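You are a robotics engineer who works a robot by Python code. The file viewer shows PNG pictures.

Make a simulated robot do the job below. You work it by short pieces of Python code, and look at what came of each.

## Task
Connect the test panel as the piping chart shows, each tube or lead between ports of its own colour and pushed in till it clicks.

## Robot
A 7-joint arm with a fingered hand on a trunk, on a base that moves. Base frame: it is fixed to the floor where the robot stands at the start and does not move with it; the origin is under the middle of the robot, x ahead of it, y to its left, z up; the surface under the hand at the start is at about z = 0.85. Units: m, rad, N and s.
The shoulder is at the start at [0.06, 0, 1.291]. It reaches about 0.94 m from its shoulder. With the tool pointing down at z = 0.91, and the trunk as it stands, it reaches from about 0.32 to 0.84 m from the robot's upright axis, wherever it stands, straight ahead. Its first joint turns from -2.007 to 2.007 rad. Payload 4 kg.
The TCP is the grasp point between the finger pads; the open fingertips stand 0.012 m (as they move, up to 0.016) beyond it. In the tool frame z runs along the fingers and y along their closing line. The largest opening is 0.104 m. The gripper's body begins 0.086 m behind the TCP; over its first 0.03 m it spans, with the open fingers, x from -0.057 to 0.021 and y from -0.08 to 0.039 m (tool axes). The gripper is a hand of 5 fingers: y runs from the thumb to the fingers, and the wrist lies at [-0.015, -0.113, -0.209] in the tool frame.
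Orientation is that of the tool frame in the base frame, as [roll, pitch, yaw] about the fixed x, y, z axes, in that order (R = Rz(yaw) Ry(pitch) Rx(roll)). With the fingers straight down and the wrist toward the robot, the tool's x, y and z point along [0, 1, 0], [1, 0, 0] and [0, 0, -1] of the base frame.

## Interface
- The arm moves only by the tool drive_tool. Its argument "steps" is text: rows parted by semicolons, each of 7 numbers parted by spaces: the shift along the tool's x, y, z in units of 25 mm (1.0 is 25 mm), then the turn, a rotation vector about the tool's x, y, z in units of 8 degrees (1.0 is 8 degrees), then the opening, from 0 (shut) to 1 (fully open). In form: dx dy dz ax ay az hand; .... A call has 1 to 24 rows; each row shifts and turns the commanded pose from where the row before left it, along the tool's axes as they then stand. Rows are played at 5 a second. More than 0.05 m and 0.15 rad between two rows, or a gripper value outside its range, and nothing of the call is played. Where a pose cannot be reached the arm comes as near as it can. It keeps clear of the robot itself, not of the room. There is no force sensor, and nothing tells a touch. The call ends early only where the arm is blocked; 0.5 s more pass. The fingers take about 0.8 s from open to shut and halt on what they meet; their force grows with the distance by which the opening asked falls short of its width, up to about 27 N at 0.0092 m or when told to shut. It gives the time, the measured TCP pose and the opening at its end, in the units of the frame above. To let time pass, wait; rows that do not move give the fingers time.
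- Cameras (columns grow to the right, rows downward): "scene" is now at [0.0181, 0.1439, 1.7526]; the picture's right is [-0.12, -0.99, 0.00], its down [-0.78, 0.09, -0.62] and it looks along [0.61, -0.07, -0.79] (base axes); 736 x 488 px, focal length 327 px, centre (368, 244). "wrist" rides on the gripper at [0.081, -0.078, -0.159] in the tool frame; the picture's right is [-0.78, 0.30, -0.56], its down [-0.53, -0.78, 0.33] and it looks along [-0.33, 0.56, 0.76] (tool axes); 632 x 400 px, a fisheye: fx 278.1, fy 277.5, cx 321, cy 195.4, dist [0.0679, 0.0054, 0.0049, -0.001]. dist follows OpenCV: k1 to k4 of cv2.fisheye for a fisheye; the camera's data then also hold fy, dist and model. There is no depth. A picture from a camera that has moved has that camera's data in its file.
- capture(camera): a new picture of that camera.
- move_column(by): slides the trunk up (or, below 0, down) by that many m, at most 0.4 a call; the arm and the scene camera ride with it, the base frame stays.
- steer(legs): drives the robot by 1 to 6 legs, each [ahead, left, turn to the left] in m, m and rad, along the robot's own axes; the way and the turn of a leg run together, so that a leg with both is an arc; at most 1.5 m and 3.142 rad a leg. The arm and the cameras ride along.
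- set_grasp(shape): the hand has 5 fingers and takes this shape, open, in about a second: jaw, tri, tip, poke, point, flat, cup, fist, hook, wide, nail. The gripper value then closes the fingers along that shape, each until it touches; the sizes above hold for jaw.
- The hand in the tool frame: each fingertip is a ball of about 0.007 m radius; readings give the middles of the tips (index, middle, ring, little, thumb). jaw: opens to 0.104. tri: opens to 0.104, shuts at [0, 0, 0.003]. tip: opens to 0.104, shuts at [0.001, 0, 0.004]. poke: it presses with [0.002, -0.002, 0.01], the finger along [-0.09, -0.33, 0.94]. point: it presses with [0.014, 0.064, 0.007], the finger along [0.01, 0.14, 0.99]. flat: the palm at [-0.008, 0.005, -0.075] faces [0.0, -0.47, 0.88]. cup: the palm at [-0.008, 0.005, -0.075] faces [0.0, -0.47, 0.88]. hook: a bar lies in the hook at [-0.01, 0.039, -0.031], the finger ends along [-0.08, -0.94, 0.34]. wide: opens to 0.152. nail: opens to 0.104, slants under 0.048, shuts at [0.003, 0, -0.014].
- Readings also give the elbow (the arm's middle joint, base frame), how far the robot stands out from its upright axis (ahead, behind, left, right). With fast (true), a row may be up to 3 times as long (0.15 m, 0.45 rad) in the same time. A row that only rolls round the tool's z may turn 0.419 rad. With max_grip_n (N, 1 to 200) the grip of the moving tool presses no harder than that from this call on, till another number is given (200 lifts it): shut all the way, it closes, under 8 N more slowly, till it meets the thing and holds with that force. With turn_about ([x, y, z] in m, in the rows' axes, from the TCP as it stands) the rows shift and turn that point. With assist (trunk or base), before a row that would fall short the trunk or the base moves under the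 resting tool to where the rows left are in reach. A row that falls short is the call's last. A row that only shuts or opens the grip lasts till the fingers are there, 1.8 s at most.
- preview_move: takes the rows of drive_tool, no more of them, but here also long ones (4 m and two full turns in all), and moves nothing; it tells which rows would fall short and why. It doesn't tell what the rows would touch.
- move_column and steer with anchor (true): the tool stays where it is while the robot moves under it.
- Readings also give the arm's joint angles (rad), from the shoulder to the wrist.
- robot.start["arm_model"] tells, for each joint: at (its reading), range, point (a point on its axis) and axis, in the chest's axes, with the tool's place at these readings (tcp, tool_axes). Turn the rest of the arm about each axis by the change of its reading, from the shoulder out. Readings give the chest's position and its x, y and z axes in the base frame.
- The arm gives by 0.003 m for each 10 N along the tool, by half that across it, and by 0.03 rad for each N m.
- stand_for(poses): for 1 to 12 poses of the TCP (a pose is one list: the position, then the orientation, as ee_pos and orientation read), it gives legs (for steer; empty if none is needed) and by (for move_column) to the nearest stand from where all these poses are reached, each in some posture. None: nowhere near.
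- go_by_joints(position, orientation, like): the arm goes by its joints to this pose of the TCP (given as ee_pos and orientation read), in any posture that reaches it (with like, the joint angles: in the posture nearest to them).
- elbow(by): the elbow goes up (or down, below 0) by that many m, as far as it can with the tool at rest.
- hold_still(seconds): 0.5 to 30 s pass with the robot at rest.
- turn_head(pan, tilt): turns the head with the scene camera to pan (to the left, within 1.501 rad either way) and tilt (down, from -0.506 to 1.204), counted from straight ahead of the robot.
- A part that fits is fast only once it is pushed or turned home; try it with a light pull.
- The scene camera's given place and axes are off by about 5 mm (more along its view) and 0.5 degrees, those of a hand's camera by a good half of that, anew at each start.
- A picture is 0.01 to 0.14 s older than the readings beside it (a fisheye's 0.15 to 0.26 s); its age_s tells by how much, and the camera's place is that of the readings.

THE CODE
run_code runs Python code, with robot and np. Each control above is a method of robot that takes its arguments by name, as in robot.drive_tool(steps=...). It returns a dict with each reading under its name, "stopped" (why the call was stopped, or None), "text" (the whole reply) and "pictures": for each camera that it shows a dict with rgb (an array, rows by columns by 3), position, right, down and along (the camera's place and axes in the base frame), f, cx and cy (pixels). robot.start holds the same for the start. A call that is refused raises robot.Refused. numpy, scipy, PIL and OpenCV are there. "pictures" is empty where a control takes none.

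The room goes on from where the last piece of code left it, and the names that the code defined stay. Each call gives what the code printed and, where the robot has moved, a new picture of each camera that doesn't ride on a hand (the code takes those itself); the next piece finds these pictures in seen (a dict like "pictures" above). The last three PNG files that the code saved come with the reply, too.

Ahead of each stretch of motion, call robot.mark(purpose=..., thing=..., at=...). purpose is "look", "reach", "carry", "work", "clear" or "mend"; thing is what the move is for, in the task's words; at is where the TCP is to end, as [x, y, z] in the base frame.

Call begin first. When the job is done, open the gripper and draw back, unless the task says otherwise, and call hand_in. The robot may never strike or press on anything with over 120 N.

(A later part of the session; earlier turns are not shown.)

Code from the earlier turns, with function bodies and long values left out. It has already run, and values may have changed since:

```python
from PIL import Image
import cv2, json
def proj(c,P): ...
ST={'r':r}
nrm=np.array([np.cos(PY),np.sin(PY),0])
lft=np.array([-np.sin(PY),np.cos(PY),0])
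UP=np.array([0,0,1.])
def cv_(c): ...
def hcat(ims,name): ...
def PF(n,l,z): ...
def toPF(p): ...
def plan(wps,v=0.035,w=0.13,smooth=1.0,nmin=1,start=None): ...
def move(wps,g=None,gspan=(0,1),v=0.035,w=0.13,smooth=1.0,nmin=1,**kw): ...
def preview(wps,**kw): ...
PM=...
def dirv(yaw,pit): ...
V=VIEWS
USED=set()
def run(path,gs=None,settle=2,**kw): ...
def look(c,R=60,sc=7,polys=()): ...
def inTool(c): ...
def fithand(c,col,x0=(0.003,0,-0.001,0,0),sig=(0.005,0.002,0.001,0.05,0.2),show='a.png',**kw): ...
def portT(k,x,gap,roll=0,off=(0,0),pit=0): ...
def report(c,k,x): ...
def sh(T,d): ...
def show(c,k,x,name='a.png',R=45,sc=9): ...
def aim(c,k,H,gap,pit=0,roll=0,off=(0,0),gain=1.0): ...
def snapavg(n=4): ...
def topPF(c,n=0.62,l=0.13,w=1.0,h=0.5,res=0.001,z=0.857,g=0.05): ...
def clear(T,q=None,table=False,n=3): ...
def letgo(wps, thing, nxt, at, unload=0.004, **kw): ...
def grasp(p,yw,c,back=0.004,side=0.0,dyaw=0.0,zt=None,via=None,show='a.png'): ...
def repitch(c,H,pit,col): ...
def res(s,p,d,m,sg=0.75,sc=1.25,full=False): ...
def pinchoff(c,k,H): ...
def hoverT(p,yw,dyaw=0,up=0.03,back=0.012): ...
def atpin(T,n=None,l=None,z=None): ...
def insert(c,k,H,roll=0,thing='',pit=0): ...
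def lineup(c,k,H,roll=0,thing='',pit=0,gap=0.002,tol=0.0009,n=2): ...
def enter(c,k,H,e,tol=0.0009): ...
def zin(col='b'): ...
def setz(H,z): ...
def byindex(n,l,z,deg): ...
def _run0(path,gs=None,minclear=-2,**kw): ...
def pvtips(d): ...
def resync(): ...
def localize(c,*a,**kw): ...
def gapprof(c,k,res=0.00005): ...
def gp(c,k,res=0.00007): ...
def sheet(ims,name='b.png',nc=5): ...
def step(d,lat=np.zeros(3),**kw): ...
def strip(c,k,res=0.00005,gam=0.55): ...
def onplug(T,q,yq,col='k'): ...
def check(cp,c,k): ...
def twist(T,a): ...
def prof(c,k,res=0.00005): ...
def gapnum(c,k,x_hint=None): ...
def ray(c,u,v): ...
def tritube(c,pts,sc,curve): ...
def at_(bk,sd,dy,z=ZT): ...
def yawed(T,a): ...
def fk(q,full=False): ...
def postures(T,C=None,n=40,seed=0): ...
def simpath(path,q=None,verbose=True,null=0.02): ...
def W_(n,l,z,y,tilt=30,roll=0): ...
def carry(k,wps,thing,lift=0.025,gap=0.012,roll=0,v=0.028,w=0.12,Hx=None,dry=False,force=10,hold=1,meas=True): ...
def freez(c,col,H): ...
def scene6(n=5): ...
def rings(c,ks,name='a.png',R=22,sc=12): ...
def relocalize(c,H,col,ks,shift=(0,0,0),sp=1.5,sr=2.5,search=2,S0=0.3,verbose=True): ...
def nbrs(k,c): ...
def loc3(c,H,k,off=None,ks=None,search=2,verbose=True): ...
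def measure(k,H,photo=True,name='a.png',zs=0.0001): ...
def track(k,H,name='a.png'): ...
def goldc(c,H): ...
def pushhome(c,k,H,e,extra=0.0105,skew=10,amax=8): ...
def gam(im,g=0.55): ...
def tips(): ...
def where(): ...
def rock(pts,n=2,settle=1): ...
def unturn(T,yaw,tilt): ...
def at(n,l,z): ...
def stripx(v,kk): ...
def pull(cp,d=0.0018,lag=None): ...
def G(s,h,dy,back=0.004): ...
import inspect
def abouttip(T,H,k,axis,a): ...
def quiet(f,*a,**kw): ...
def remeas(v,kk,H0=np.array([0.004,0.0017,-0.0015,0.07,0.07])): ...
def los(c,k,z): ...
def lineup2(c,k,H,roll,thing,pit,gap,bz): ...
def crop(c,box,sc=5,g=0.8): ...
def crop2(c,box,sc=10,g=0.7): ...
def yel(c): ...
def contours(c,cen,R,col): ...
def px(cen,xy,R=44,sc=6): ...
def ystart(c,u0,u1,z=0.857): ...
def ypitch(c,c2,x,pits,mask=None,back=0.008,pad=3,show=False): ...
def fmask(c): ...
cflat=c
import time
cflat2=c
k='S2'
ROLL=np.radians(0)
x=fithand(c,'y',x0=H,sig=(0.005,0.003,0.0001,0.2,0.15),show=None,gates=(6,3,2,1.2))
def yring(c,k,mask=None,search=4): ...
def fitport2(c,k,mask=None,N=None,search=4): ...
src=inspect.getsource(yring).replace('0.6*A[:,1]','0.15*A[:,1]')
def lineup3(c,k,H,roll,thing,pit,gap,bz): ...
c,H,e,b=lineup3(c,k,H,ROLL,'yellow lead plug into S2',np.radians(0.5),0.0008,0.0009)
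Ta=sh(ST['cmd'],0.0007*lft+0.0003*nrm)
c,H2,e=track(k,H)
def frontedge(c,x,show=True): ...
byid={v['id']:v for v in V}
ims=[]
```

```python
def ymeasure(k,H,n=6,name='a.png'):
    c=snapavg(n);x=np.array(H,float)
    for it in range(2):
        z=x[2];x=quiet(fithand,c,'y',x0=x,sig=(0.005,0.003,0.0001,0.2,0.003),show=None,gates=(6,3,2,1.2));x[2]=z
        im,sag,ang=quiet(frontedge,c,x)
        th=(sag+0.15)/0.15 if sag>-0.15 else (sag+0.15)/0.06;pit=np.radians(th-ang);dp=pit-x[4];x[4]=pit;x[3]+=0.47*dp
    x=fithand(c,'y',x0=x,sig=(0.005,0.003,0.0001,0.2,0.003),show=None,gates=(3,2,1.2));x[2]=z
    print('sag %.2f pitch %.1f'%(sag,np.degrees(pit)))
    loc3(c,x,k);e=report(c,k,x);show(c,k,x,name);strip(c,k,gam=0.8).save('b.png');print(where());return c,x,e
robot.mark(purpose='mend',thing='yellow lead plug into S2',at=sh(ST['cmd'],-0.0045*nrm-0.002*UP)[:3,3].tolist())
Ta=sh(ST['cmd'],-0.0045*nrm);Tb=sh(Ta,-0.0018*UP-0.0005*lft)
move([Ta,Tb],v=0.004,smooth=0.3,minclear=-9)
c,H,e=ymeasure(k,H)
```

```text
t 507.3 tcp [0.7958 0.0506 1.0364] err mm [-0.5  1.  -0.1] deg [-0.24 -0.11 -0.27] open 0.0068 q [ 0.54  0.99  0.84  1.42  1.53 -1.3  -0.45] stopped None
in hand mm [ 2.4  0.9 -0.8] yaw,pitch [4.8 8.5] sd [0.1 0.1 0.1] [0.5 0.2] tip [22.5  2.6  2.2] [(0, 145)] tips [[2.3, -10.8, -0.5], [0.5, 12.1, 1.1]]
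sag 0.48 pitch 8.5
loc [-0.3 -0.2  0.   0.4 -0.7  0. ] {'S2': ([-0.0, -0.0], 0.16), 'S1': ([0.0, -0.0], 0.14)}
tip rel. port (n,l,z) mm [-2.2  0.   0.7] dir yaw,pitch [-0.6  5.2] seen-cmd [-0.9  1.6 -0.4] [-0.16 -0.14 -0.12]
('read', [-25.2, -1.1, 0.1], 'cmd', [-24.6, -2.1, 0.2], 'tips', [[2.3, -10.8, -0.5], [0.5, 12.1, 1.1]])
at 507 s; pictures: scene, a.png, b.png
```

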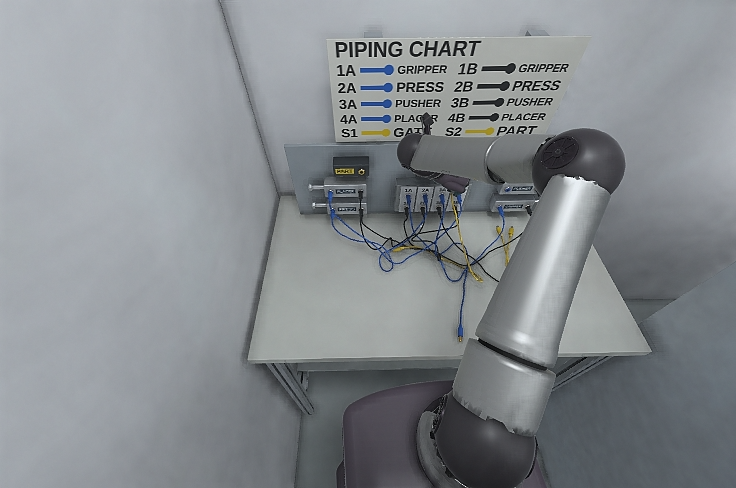

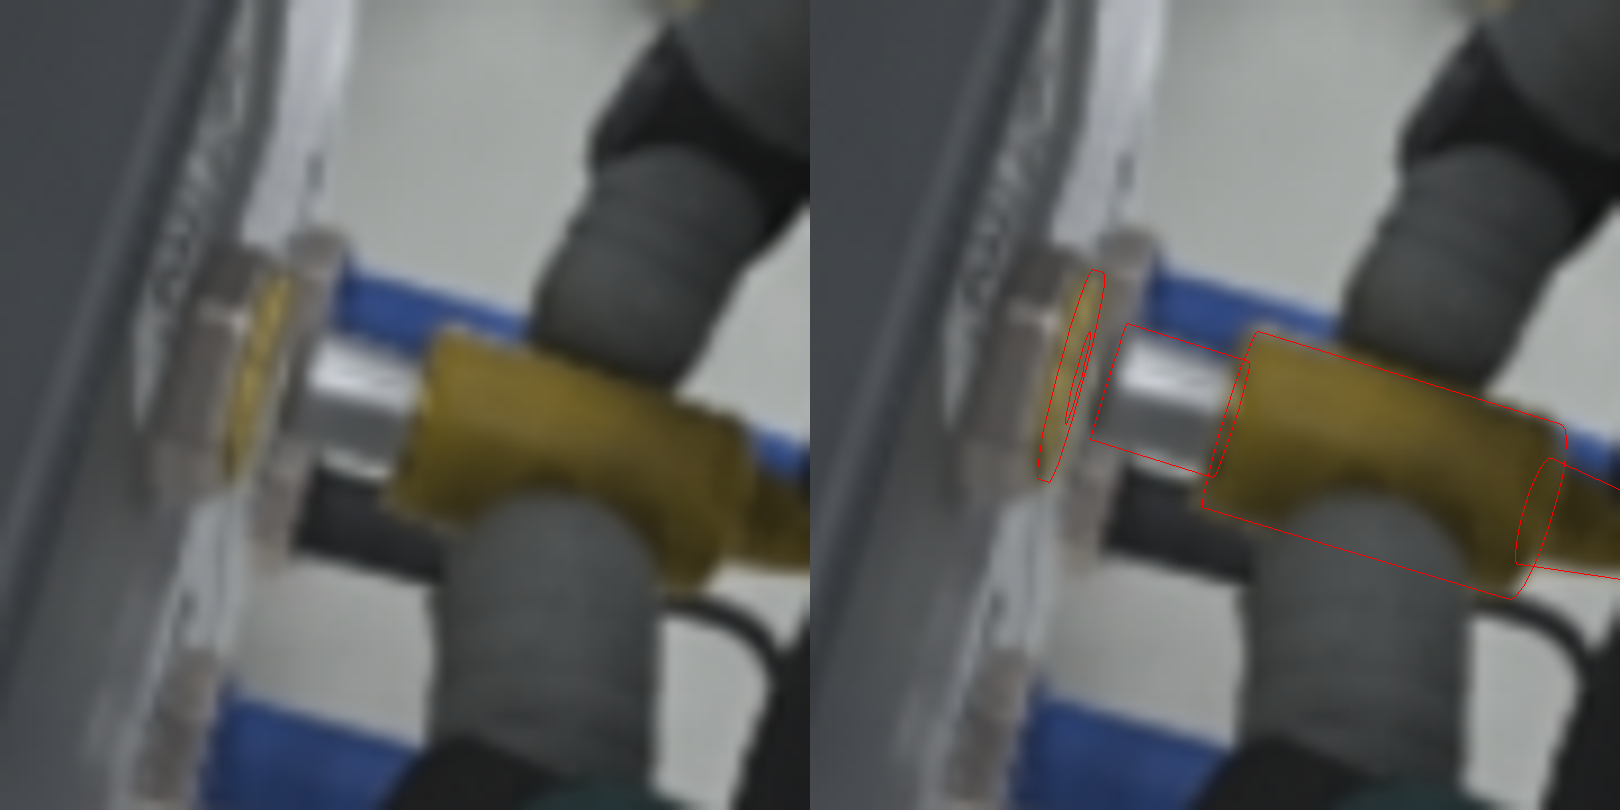

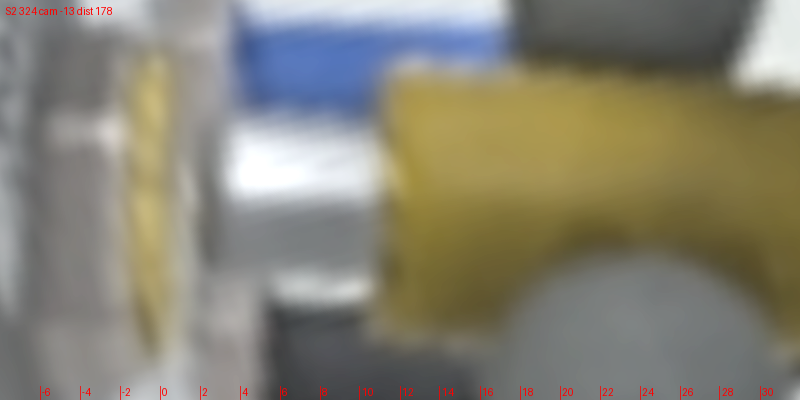

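```python
robot.mark(purpose='work',thing='yellow lead plug into S2',at=sh(ST['cmd'],0.012*nrm)[:3,3].tolist())
Ta=sh(abouttip(ST['cmd'],H,k,lft,np.radians(1.5)),0.0002*lft+0.0005*nrm-0.0002*UP)
run([Ta]+plan([sh(Ta,0.0045*nrm)],v=0.002,start=Ta),minclear=-9)
c,H2,e=ymeasure(k,H)
```

```text
t 509.2 tcp [0.7996 0.0502 1.0376] err mm [-1.3  0.8  0.8] deg [-0.15 -0.08 -0.12] open 0.0068 q [ 0.53  1.01  0.84  1.38  1.56 -1.31 -0.5 ] stopped None
in hand mm [ 1.5  1.6 -0.8] yaw,pitch [ 3.3 10.4] sd [0.1 0.1 0.1] [0.7 0.2] tip [21.5  2.7  2.9] [(0, 118)] tips [[0.7, -10.7, -0.5], [0.1, 12.2, 0.8]]
sag 0.69 pitch 10.4
loc [ 0.7  0.6  0.5 -1.2  1.8  0.6] {'S2': ([0.1, 0.2], 0.17), 'S1': ([-0.3, -0.5], 0.22)}
tip rel. port (n,l,z) mm [0.5 0.4 1. ] dir yaw,pitch [-2.2  5.5] seen-cmd [-2.2  1.6 -0.5] [-0.07 -0.02 -0.18]
('read', [-21.0, -1.2, 1.4], 'cmd', [-19.6, -1.9, 0.6], 'tips', [[0.7, -10.7, -0.5], [0.1, 12.2, 0.8]])
at 509 s; pictures: scene, a.png, b.png
```

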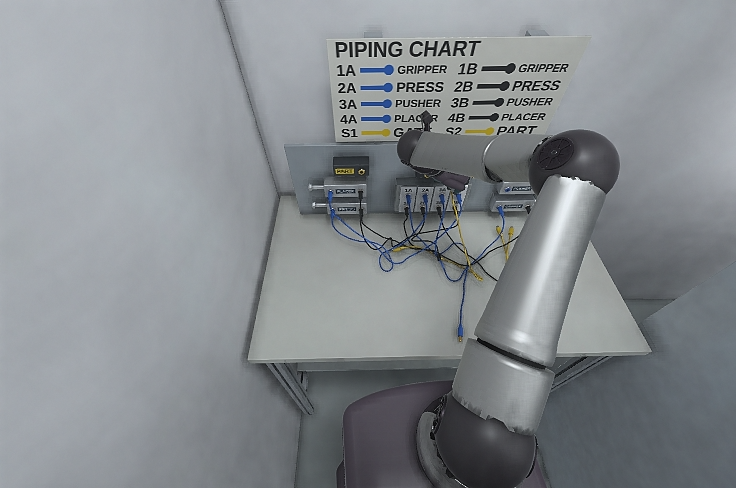

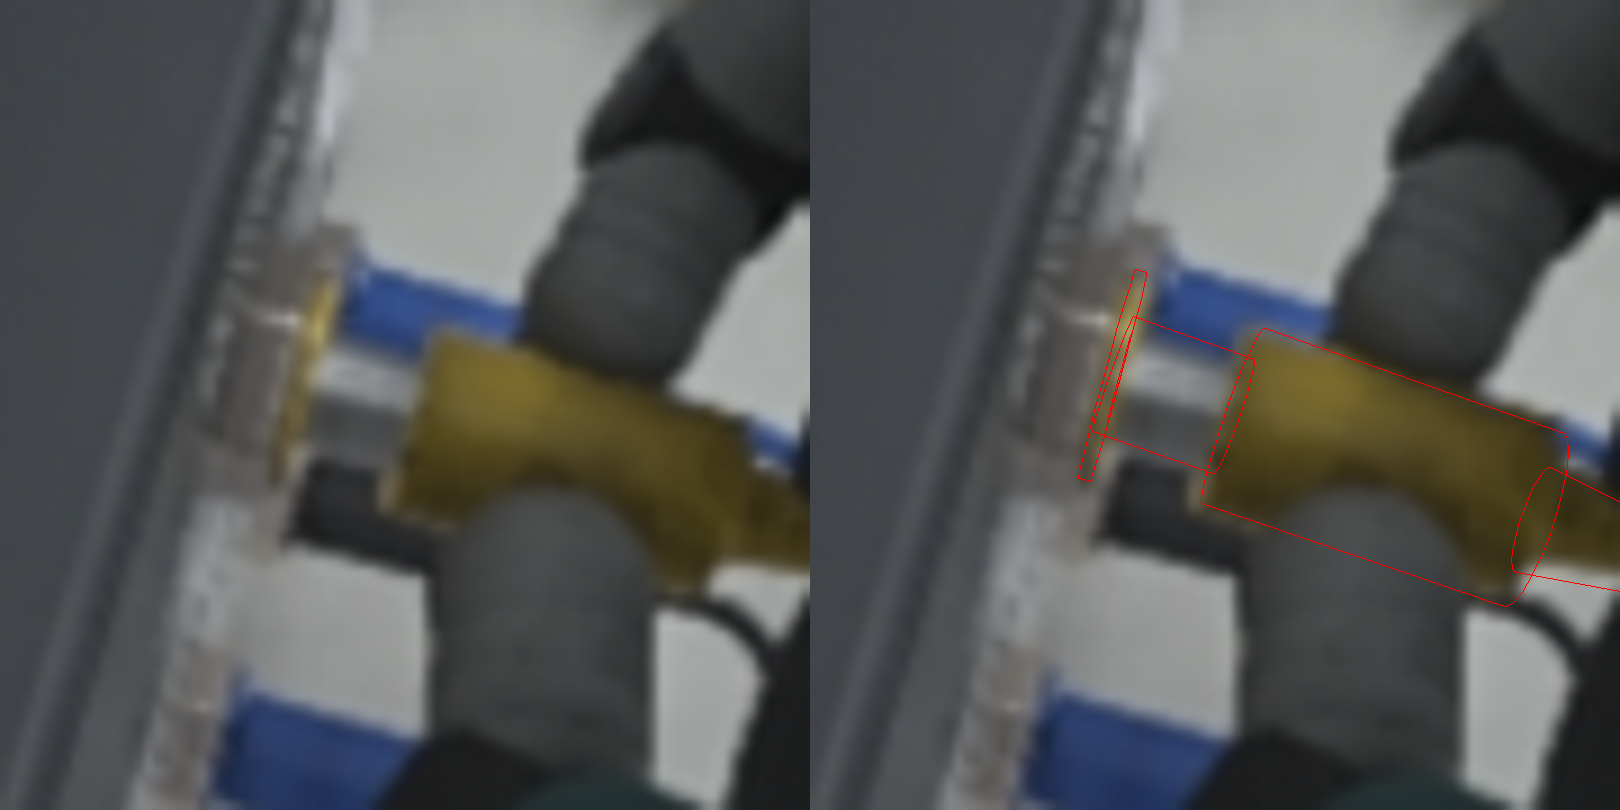

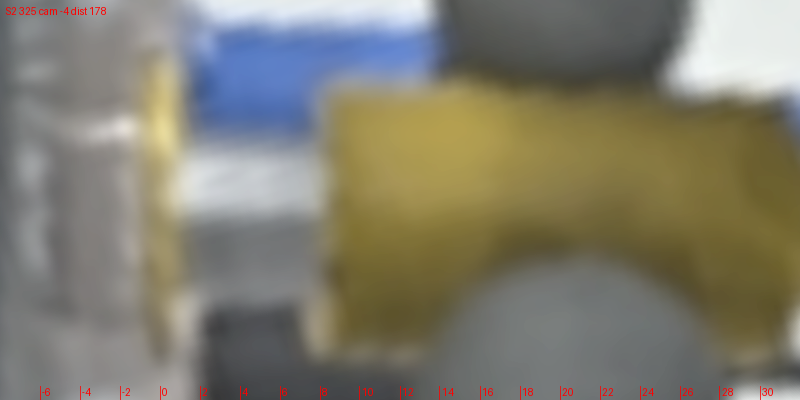

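```python
run(plan([sh(ST['cmd'],0.0018*nrm+0.0018*UP-0.0005*lft)],v=0.001),minclear=-9)
c,H2,e=ymeasure(k,H2)
```

```text
t 510.5 tcp [0.8006 0.0503 1.0386] err mm [-2.   1.6 -0. ] deg [-0.24  0.06 -0.11] open 0.0066 q [ 0.53  1.01  0.84  1.38  1.56 -1.31 -0.51] stopped None
in hand mm [ 1.2  1.7 -0.8] yaw,pitch [6.5 8.2] sd [0.1 0.1 0.1] [0.8 0.2] tip [21.2  4.   2.1] [(0, 118)] tips [[0.7, -10.7, -0.5], [0.1, 12.2, 0.8]]
sag 0.58 pitch 8.2
loc [ 0.3  0.4 -0.  -0.7  0.5 -0.1] {'S2': ([0.0, 0.0], 0.17)}
tip rel. port (n,l,z) mm [1.3 1.3 1.7] dir yaw,pitch [1.  3.1] seen-cmd [-3.   1.8 -0.8] [-0.11  0.06 -0.07]
('read', [-20.0, -1.0, 2.4], 'cmd', [-17.8, -2.4, 2.4], 'tips', [[0.7, -10.7, -0.5], [0.1, 12.2, 0.8]])
at 511 s; pictures: scene, a.png, b.png
```

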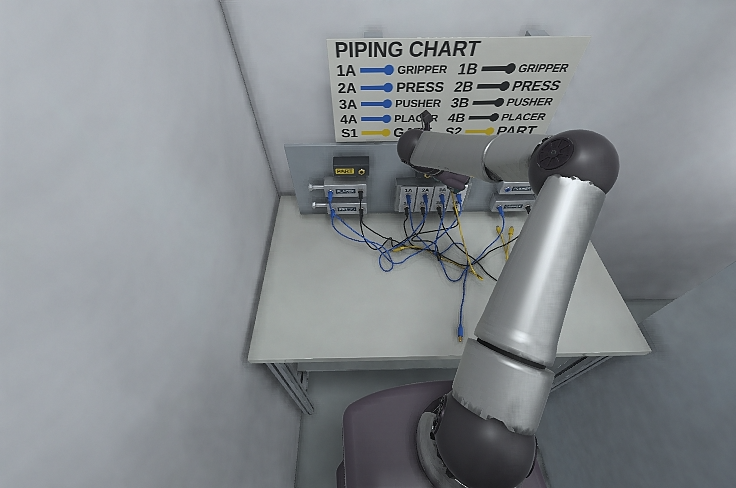

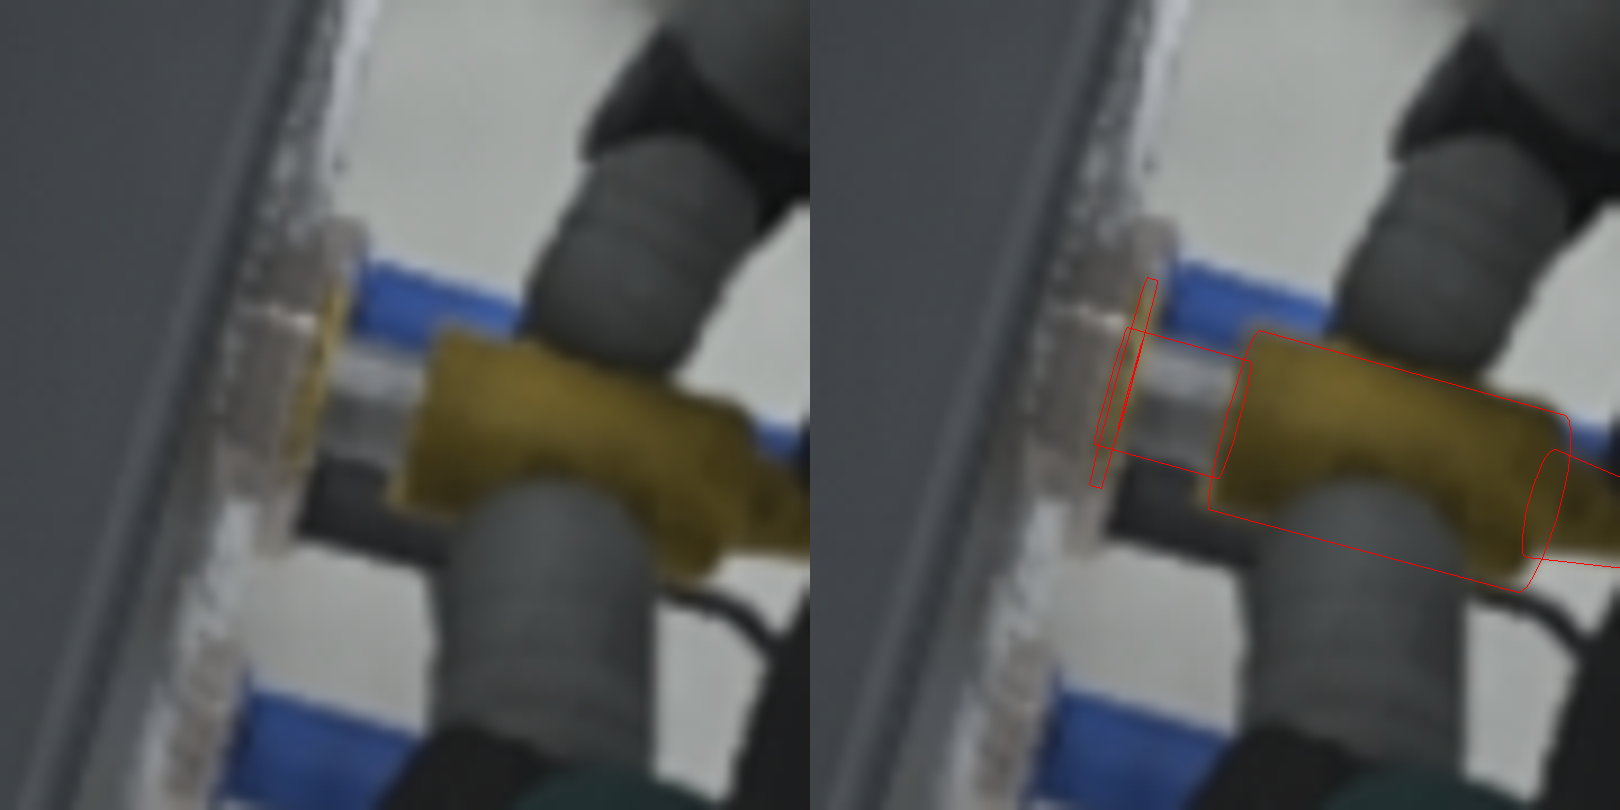

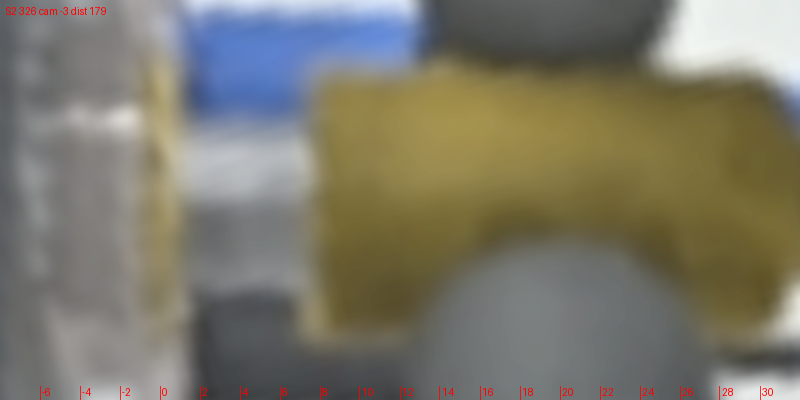

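```python
cp=pushhome(c,k,H2,e,extra=0.008,skew=10,amax=3);print(where())
loc3(cp,H2,k,off=(-0.008,0.002,0));strip(cp,k,gam=0.8).save('b.png');crop(cp,(220,130,420,330),5).save('a.png')
```

```text
pinch off [-2.   0.3 -0.3] push 0.015704121819764258 turn -3.0000000000000004 off -0.0012602628307725717
real clear [(5, 'S', 'tIP'), (16, 'chart', 'cam'), (44, 'vbase', 'tIP')]
t 513.2 tcp [0.81   0.05   1.0385] err mm [-8.2  2.6 -0.4] deg [-0.09 -0.02 -0.08] open 0.0056 q [ 0.48  1.04  0.83  1.29  1.58 -1.35 -0.52] stopped None
push lag 8.4
('read', [-10.6, -0.3, 2.3], 'cmd', [-2.1, -2.2, 2.7], 'tips', [[2.8, -9.8, 0.8], [-3.7, 11.1, 0.6]])
loc [0. 0. 0. 0. 0. 0.] {}
at 513 s; pictures: scene, b.png, a.png
```

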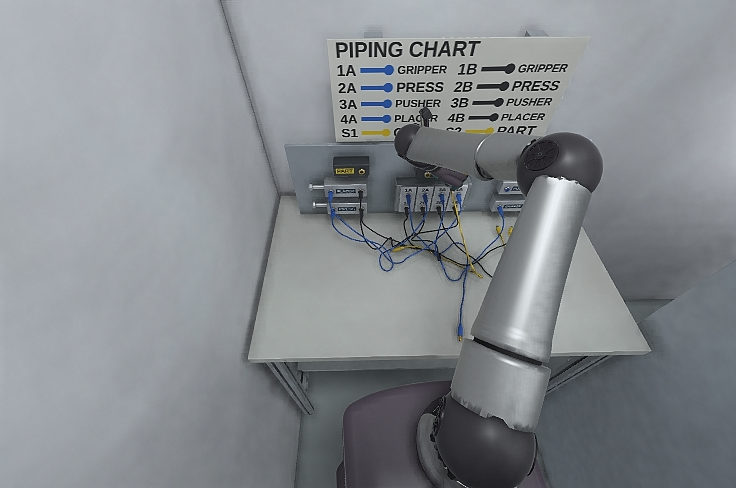

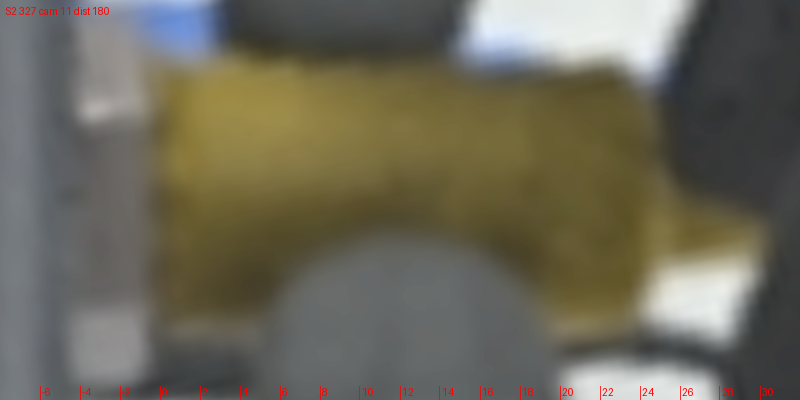

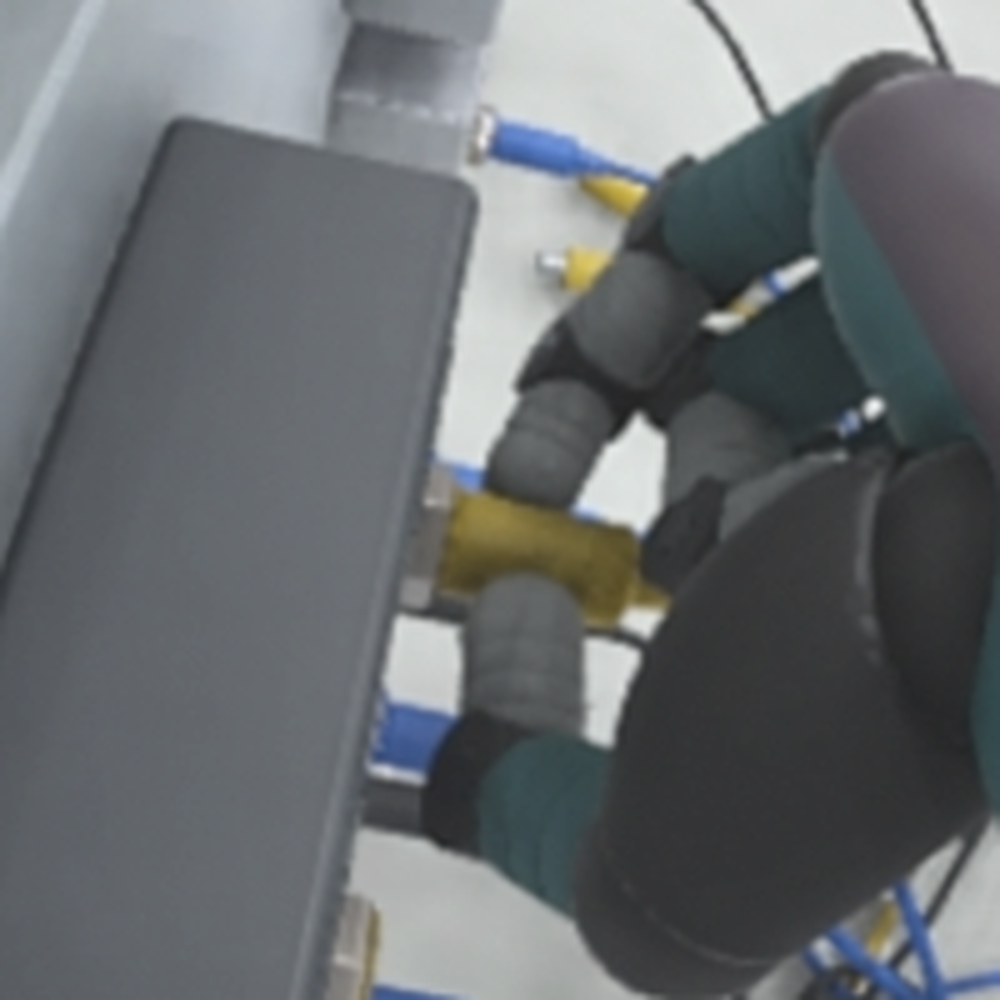

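```python
c=pull(cp,d=0.002,lag=0.007);print(where(),np.round(ST['seenoff']*1e3,1))
sc_=scene6();topPF(sc_,n=0.63,l=0.19,w=0.9,h=0.54,res=0.00056).save('a.png')
```

```text
t 514.7 tcp [0.8076 0.0502 1.038 ] err mm [-0.2  2.4 -0.9] deg [-0.13  0.04  0.13] open 0.0053 q [ 0.5   1.03  0.83  1.32  1.58 -1.35 -0.5 ] stopped None
pull lag 0.8
('read', [-12.9, -0.3, 1.8], 'cmd', [-12.5, -2.7, 2.7], 'tips', [[2.1, -9.2, 0.5], [-1.7, 11.8, -0.6]]) [-0.3  2.1 -0.4]
at 515 s; pictures: scene, b.png, a.png
```

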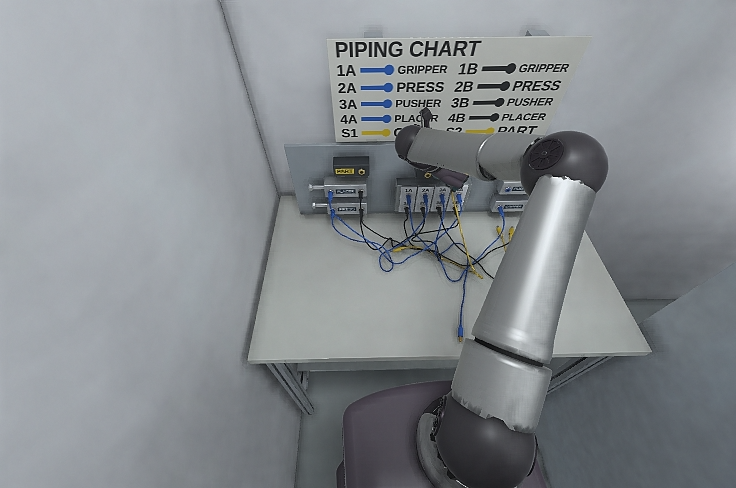

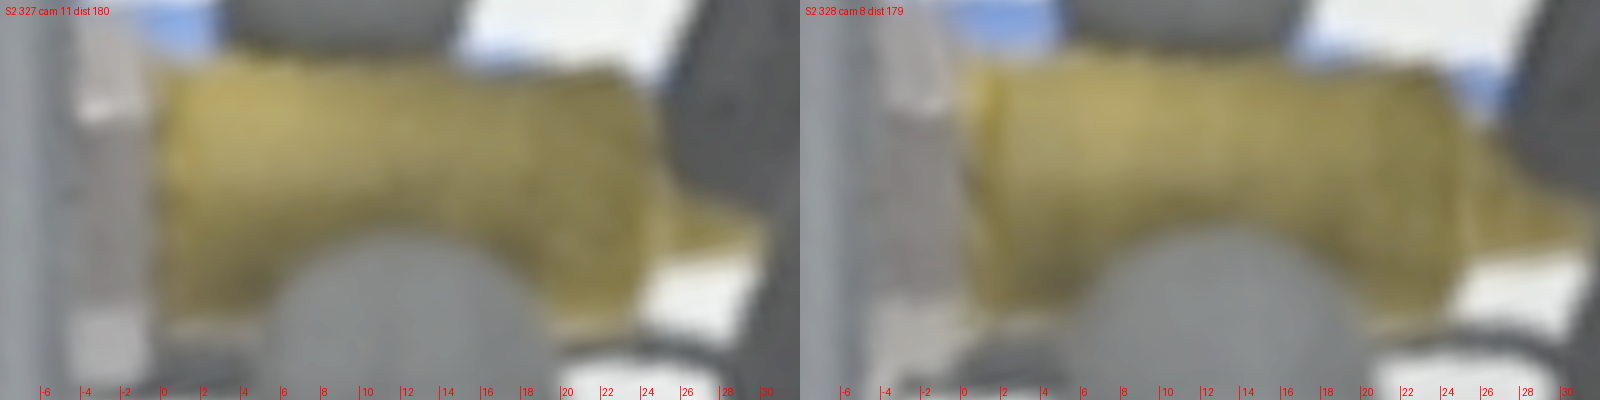

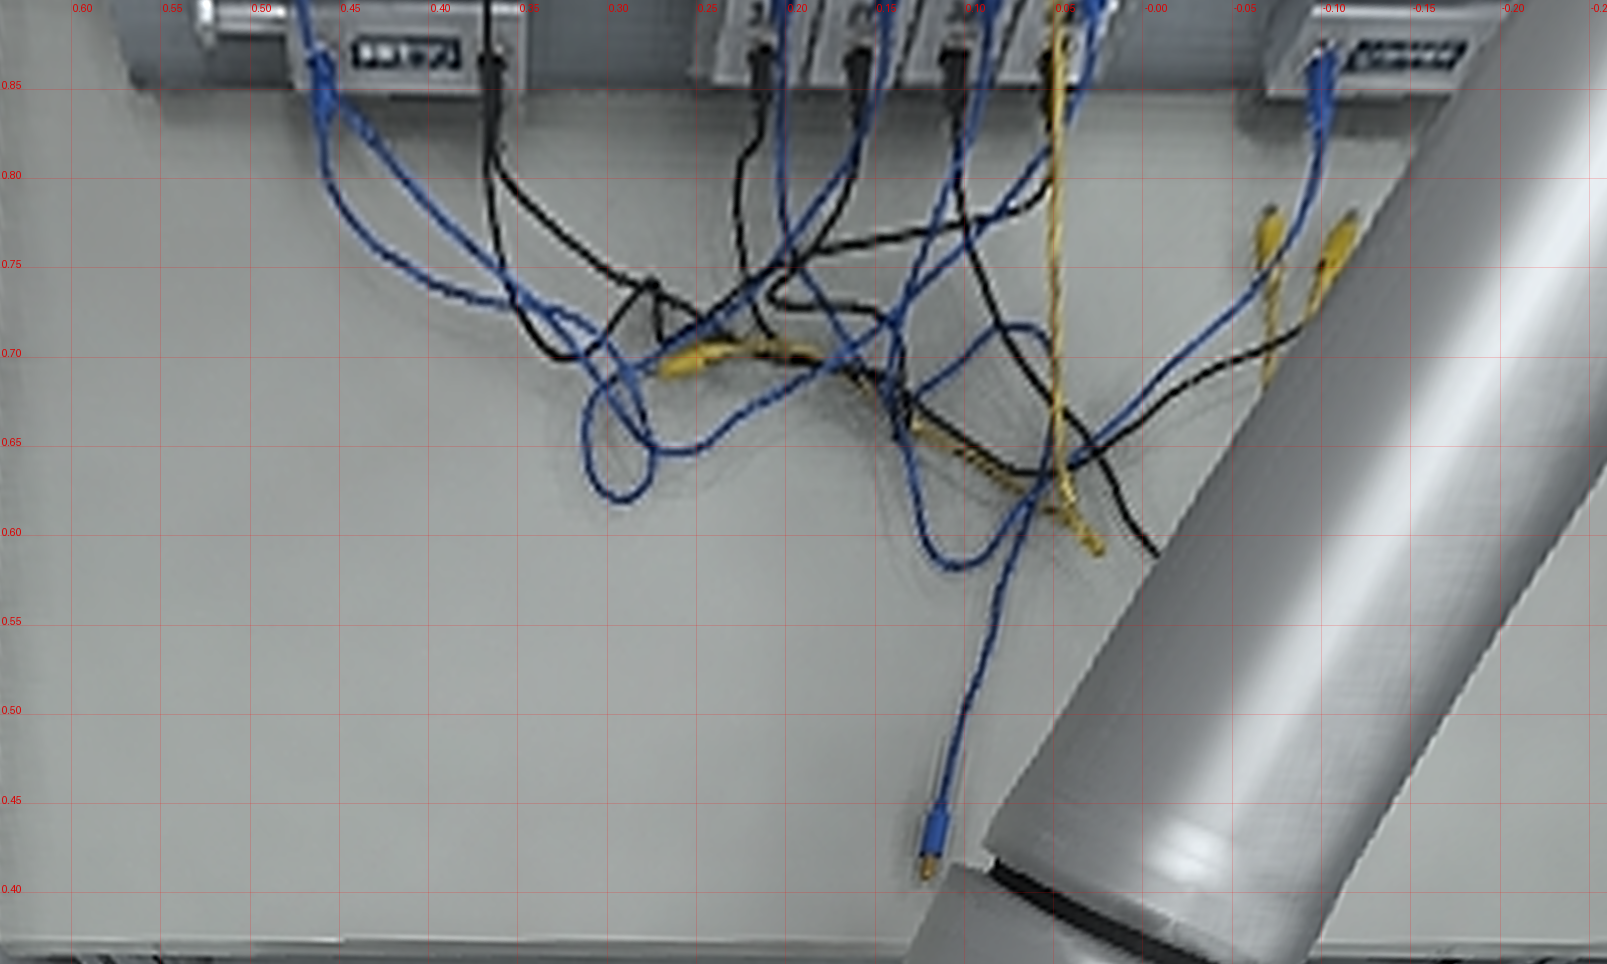

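```python
USED.add('S2')
W=[W_(0.69,0.095,1.06,8,tilt=28),W_(0.625,0.06,1.0,22)]
print(preview([sh(ST['cmd'],-0.04*nrm+0.025*UP)]+W).split('fingertips')[0])
letgo(W,'yellow lead at S2','yellow lead (to draw its other plug from under the tubes)',W[-1][:3,3],up=0.022,back=0.04,unload=0.002,w=0.14,v=0.03,g=0.33)
cl=snapavg(8);crop(cl,(130,0,450,330),4).save('a.png')
sc_=scene6();topPF(sc_,n=0.68,l=0.05,w=0.6,h=0.6,res=0.0005).save('b.png')
```

```text
every row is in reach

clear [(13, 'S', 'tIP', 0), (21, 'plugS2', 'iDIP', 0), (24, 'chart', 'cam', 0)] 9
t 516.1 tcp [0.8091 0.05   1.04  ] err mm [-0.7  2.3  1.1] deg [-0.01 -0.1  -0.09] open 0.0224 q [ 0.5   1.03  0.83  1.31  1.58 -1.35 -0.51] stopped None
t 518.4 tcp [0.6326 0.0084 0.986 ] err mm [-0.4  1.  -0.9] deg [-0.04  0.02 -0.09] open 0.0342 q [ 1.09  0.8   0.84  2.16  0.84 -0.79 -0.19] stopped None
at 518 s; pictures: scene, a.png, b.png
```

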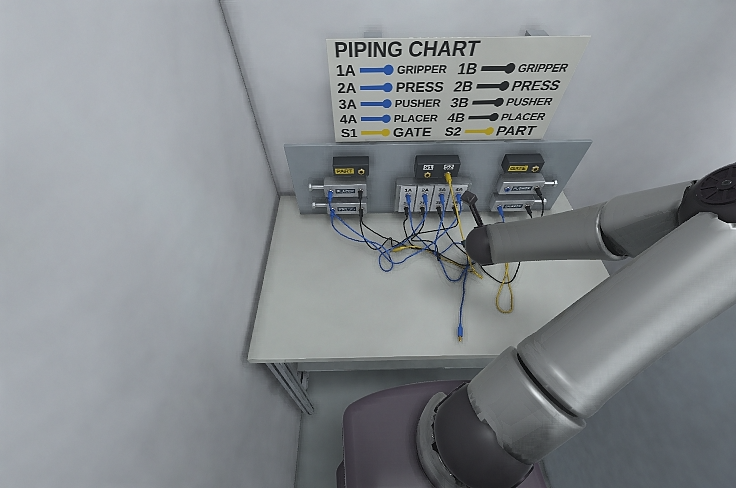

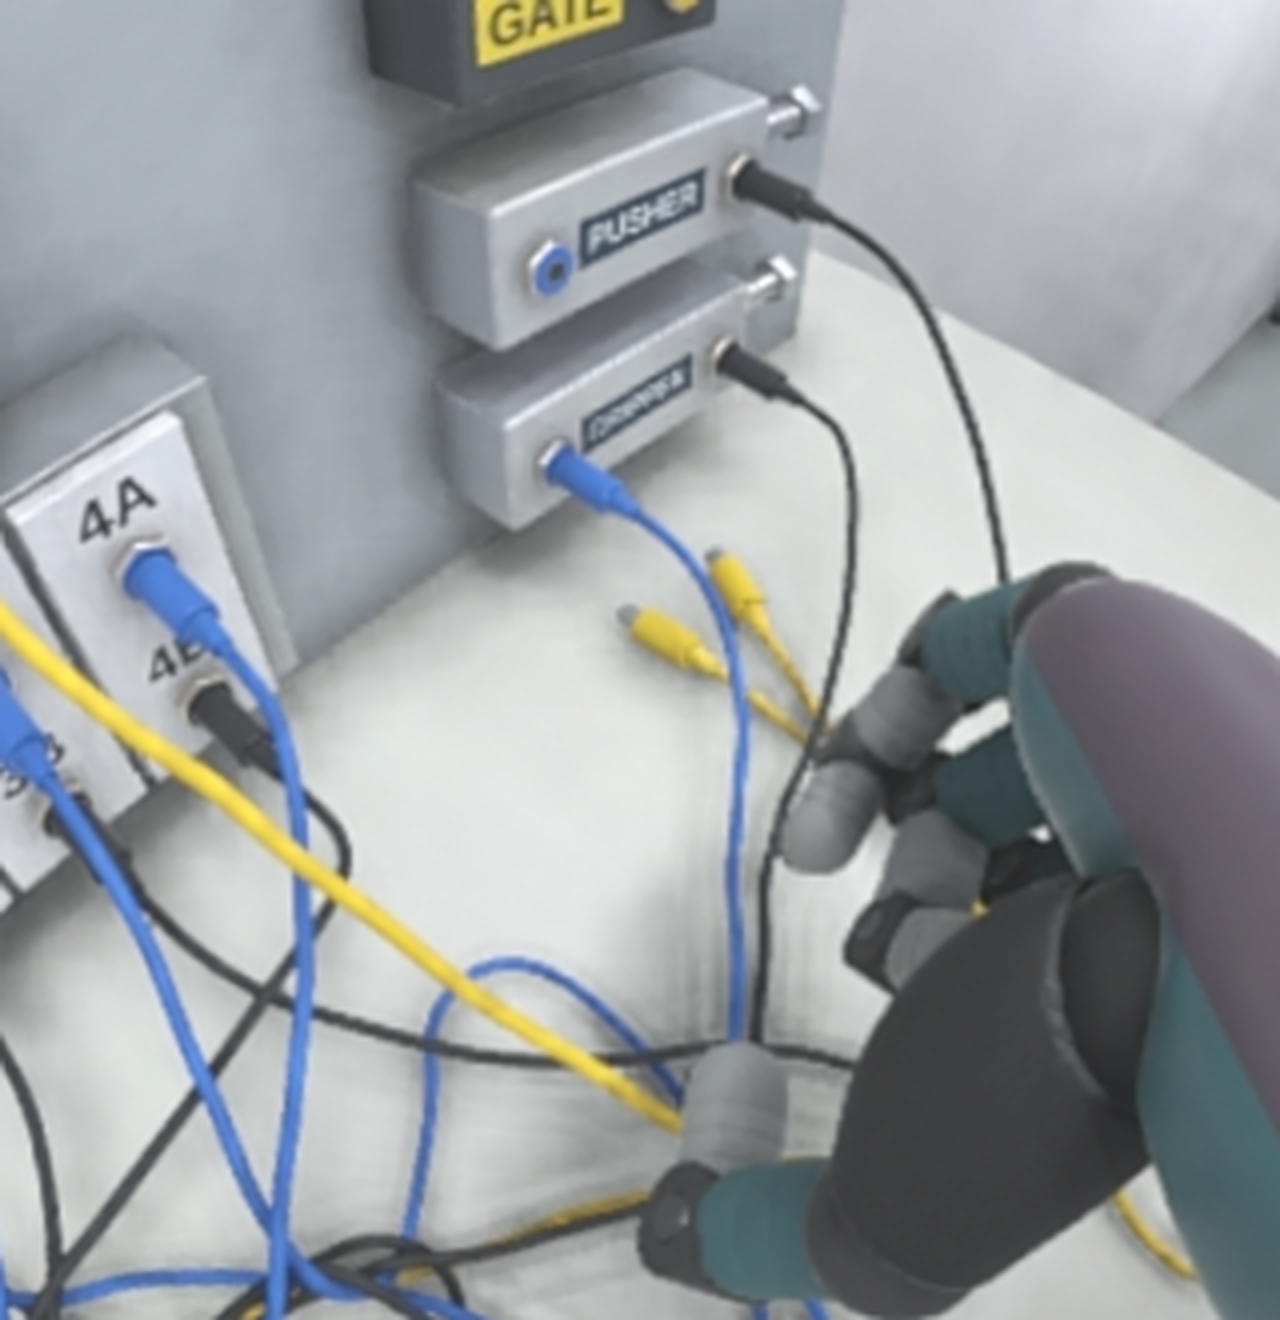

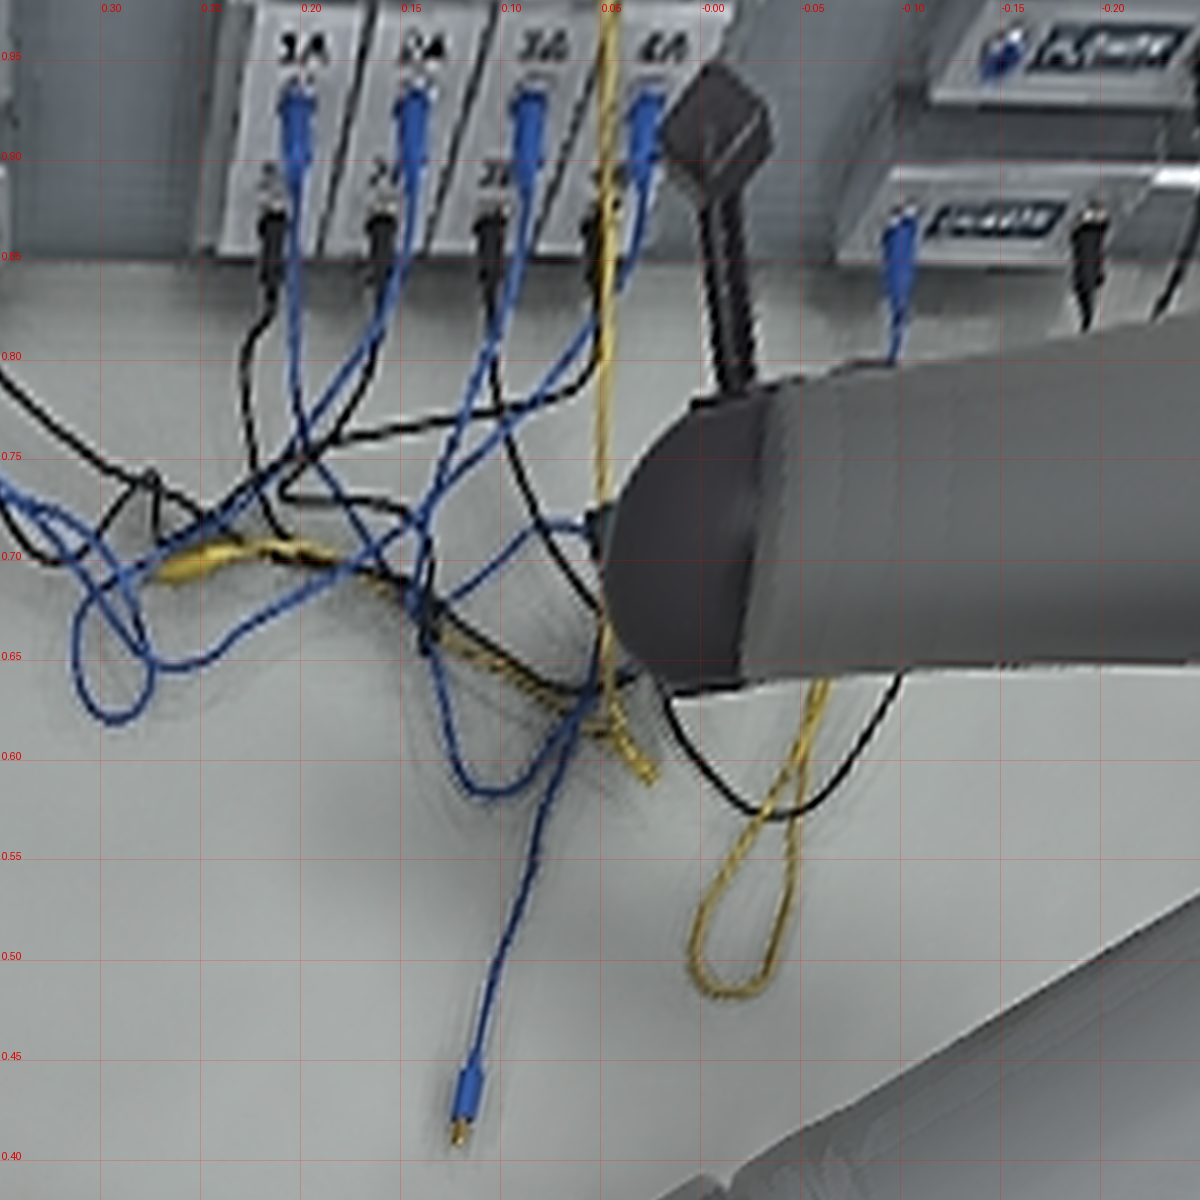

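```python
def tricurve(cs,ptsPF,cw,uvs,z=0.857):
    o=cv_(cs)['position'];Q=np.array([PF(a,b,z) for a,b in ptsPF]);t=np.linspace(0,len(Q)-1,400);Q=np.c_[[np.interp(t,np.arange(len(Q)),Q[:,i]) for i in range(3)]].T
    D=(Q-o)/np.linalg.norm(Q-o,axis=1)[:,None];out=[]
    for u in uvs:
        o2,d2=ray(cv_(cw),*u);n_=np.cross(D,d2);n_/=np.linalg.norm(n_,axis=1)[:,None];dist=np.abs(n_@(o2-o));i=dist.argmin()
        a=np.linalg.lstsq(np.c_[D[i],-d2],o2-o,rcond=None)[0];P=o+a[0]*D[i];out.append(P);print(np.round(toPF(P),3),'miss %.1f'%(dist[i]*1e3))
    return np.array(out)
U=lambda L,x0=130,y0=0,s=4:[(x0+a/s-.5,y0+b/s-.5) for a,b in L]
YC=tricurve(sc_,[(0.98,0.044),(0.85,0.046),(0.75,0.049),(0.65,0.047),(0.62,0.042),(0.59,0.025)],cl,U([(0,615),(150,745),(300,855),(470,990),(600,1070),(680,1120)]))
print('3B');tricurve(byid[307] if 307 in byid else sc_,[(0.82,0.103),(0.77,0.098),(0.72,0.08),(0.675,0.05),(0.65,0.027),(0.61,0.008)],cl,U([(200,950),(320,1012),(500,1058),(620,1057),(800,1047)]))
print('GRIPa');tricurve(byid[307],[(0.83,-0.099),(0.79,-0.091),(0.75,-0.068),(0.71,-0.025),(0.675,0.0),(0.65,0.027)],cl,U([(660,525),(710,590),(738,680),(738,800),(735,900),(737,1020)]))
print('GRIPb');tricurve(byid[307],[(0.82,-0.193),(0.79,-0.183),(0.75,-0.14),(0.72,-0.092),(0.70,-0.055),(0.68,-0.012),(0.65,0.022)],cl,U([(820,412),(852,500),(848,600),(825,720),(780,830),(760,1000)]))
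```

```text
[0.74  0.116 1.04 ] miss 0.0
[0.716 0.11  1.021] miss 0.4
[0.7   0.1   0.994] miss 0.0
[0.67  0.091 0.968] miss 0.1
[0.649 0.081 0.94 ] miss 0.1
[0.633 0.074 0.924] miss 0.0
3B
[0.748 0.12  0.916] miss 0.0
[0.721 0.108 0.901] miss 0.1
[0.683 0.083 0.889] miss 0.3
[0.664 0.059 0.876] miss 0.1
[0.633 0.018 0.856] miss 0.1
GRIPa
[ 0.756 -0.057  0.925] miss 0.0
[ 0.732 -0.054  0.917] miss 0.0
[ 0.709 -0.04   0.905] miss 0.1
[ 0.685 -0.012  0.898] miss 0.1
[0.673 0.001 0.871] miss 0.0
[0.651 0.025 0.86 ] miss 0.1
GRIPb
[ 0.765 -0.153  0.912] miss 0.1
[ 0.735 -0.134  0.9  ] miss 0.0
[ 0.71  -0.1    0.892] miss 0.1
[ 0.688 -0.059  0.888] miss 0.1
[ 0.677 -0.025  0.875] miss 0.3
[0.648 0.02  0.87 ] miss 0.2
at 518 s; pictures: none, as the robot has not moved
```

```python
Tc=W_(0.656,0.0825,0.927,21,tilt=13)
print(preview([Tc,W_(0.52,0.0,0.90,28,tilt=13),W_(0.41,0.0,0.885,20,tilt=13)]).split('fingertips')[0])
print(preview([Tc,W_(0.52,0.0,0.90,28,tilt=13),W_(0.44,-0.2,0.885,45,tilt=13)]).split('fingertips')[0])
robot.mark(purpose='reach',thing='yellow lead (to draw its other plug from under the tubes)',at=Tc[:3,3].tolist())
move([W_(0.636,0.074,0.975,21,tilt=20),Tc],v=0.022,w=0.1,smooth=0.6)
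c=snapavg(3);look(c,90,6).save('a.png')
```

```text
every row is in reach

every row is in reach

t 520.1 tcp [0.6604 0.0263 0.9118] err mm [-1.5  0.3 -1.1] deg [-0.2   0.17 -0.08] open 0.0342 q [ 0.77  0.97  0.7   1.91  1.21 -0.92 -0.53] stopped None
at 520 s; pictures: scene, a.png
```

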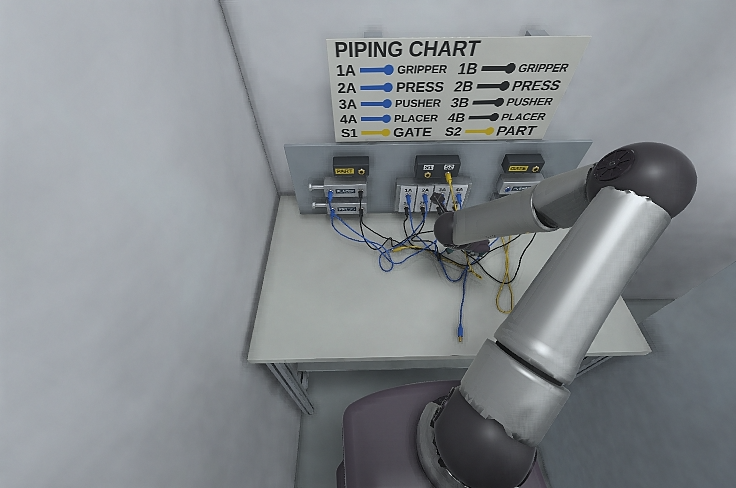

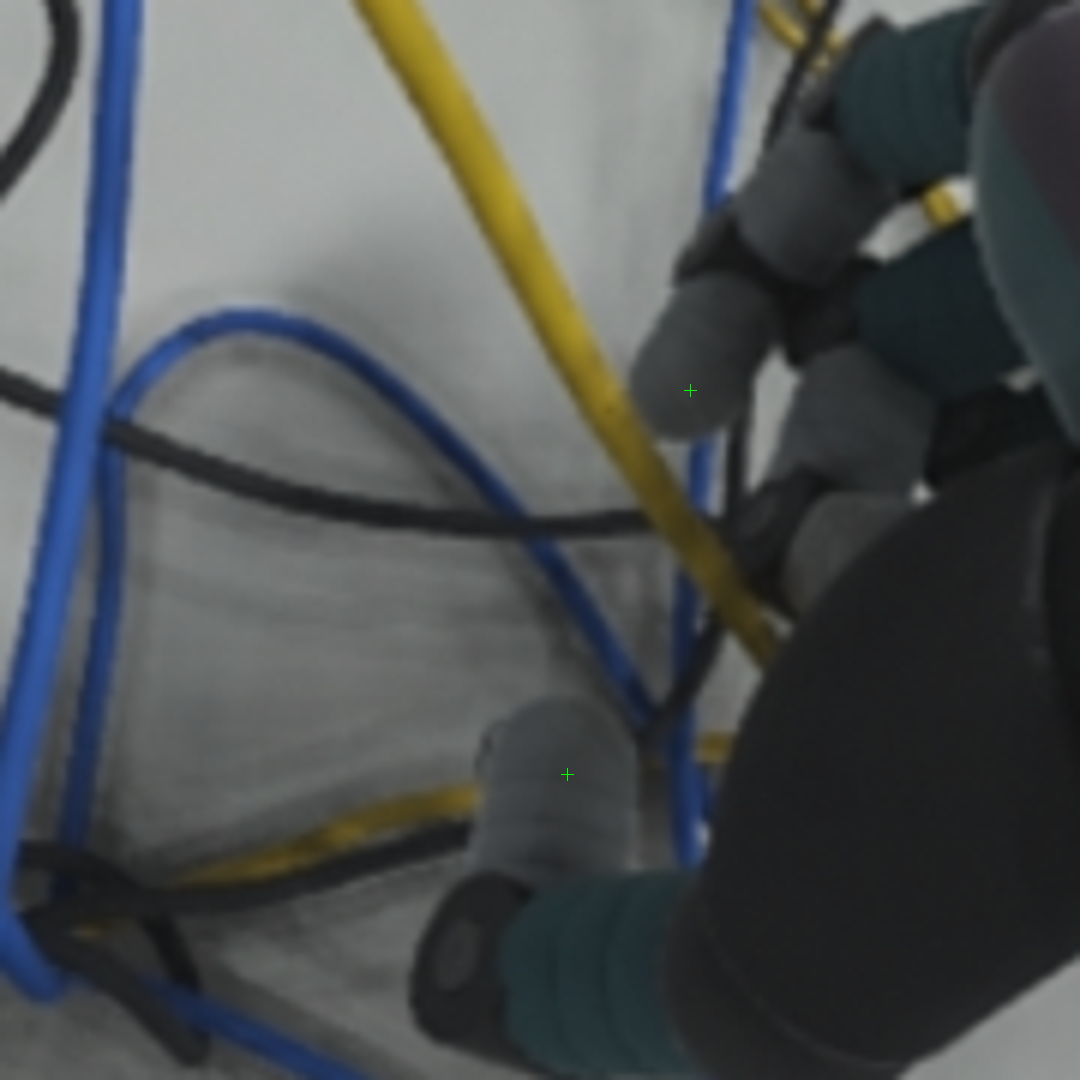

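```python
T1=ST['cmd'];run([T1,T1],[0.0,0.0],settle=0,max_grip_n=14)
time.sleep(0.3);c=snapavg(3);look(c,90,6).save('a.png');print(tips())
```

```text
t 522.3 tcp [0.6607 0.0262 0.9119] err mm [-1.2  0.2 -1. ] deg [-0.2   0.17 -0.08] open 0.0002 q [ 0.77  0.97  0.7   1.91  1.21 -0.92 -0.53] stopped None
[[2.3, -1.4, 1.8], [0.6, 8.6, 1.6]]
at 522 s; pictures: scene, a.png
```

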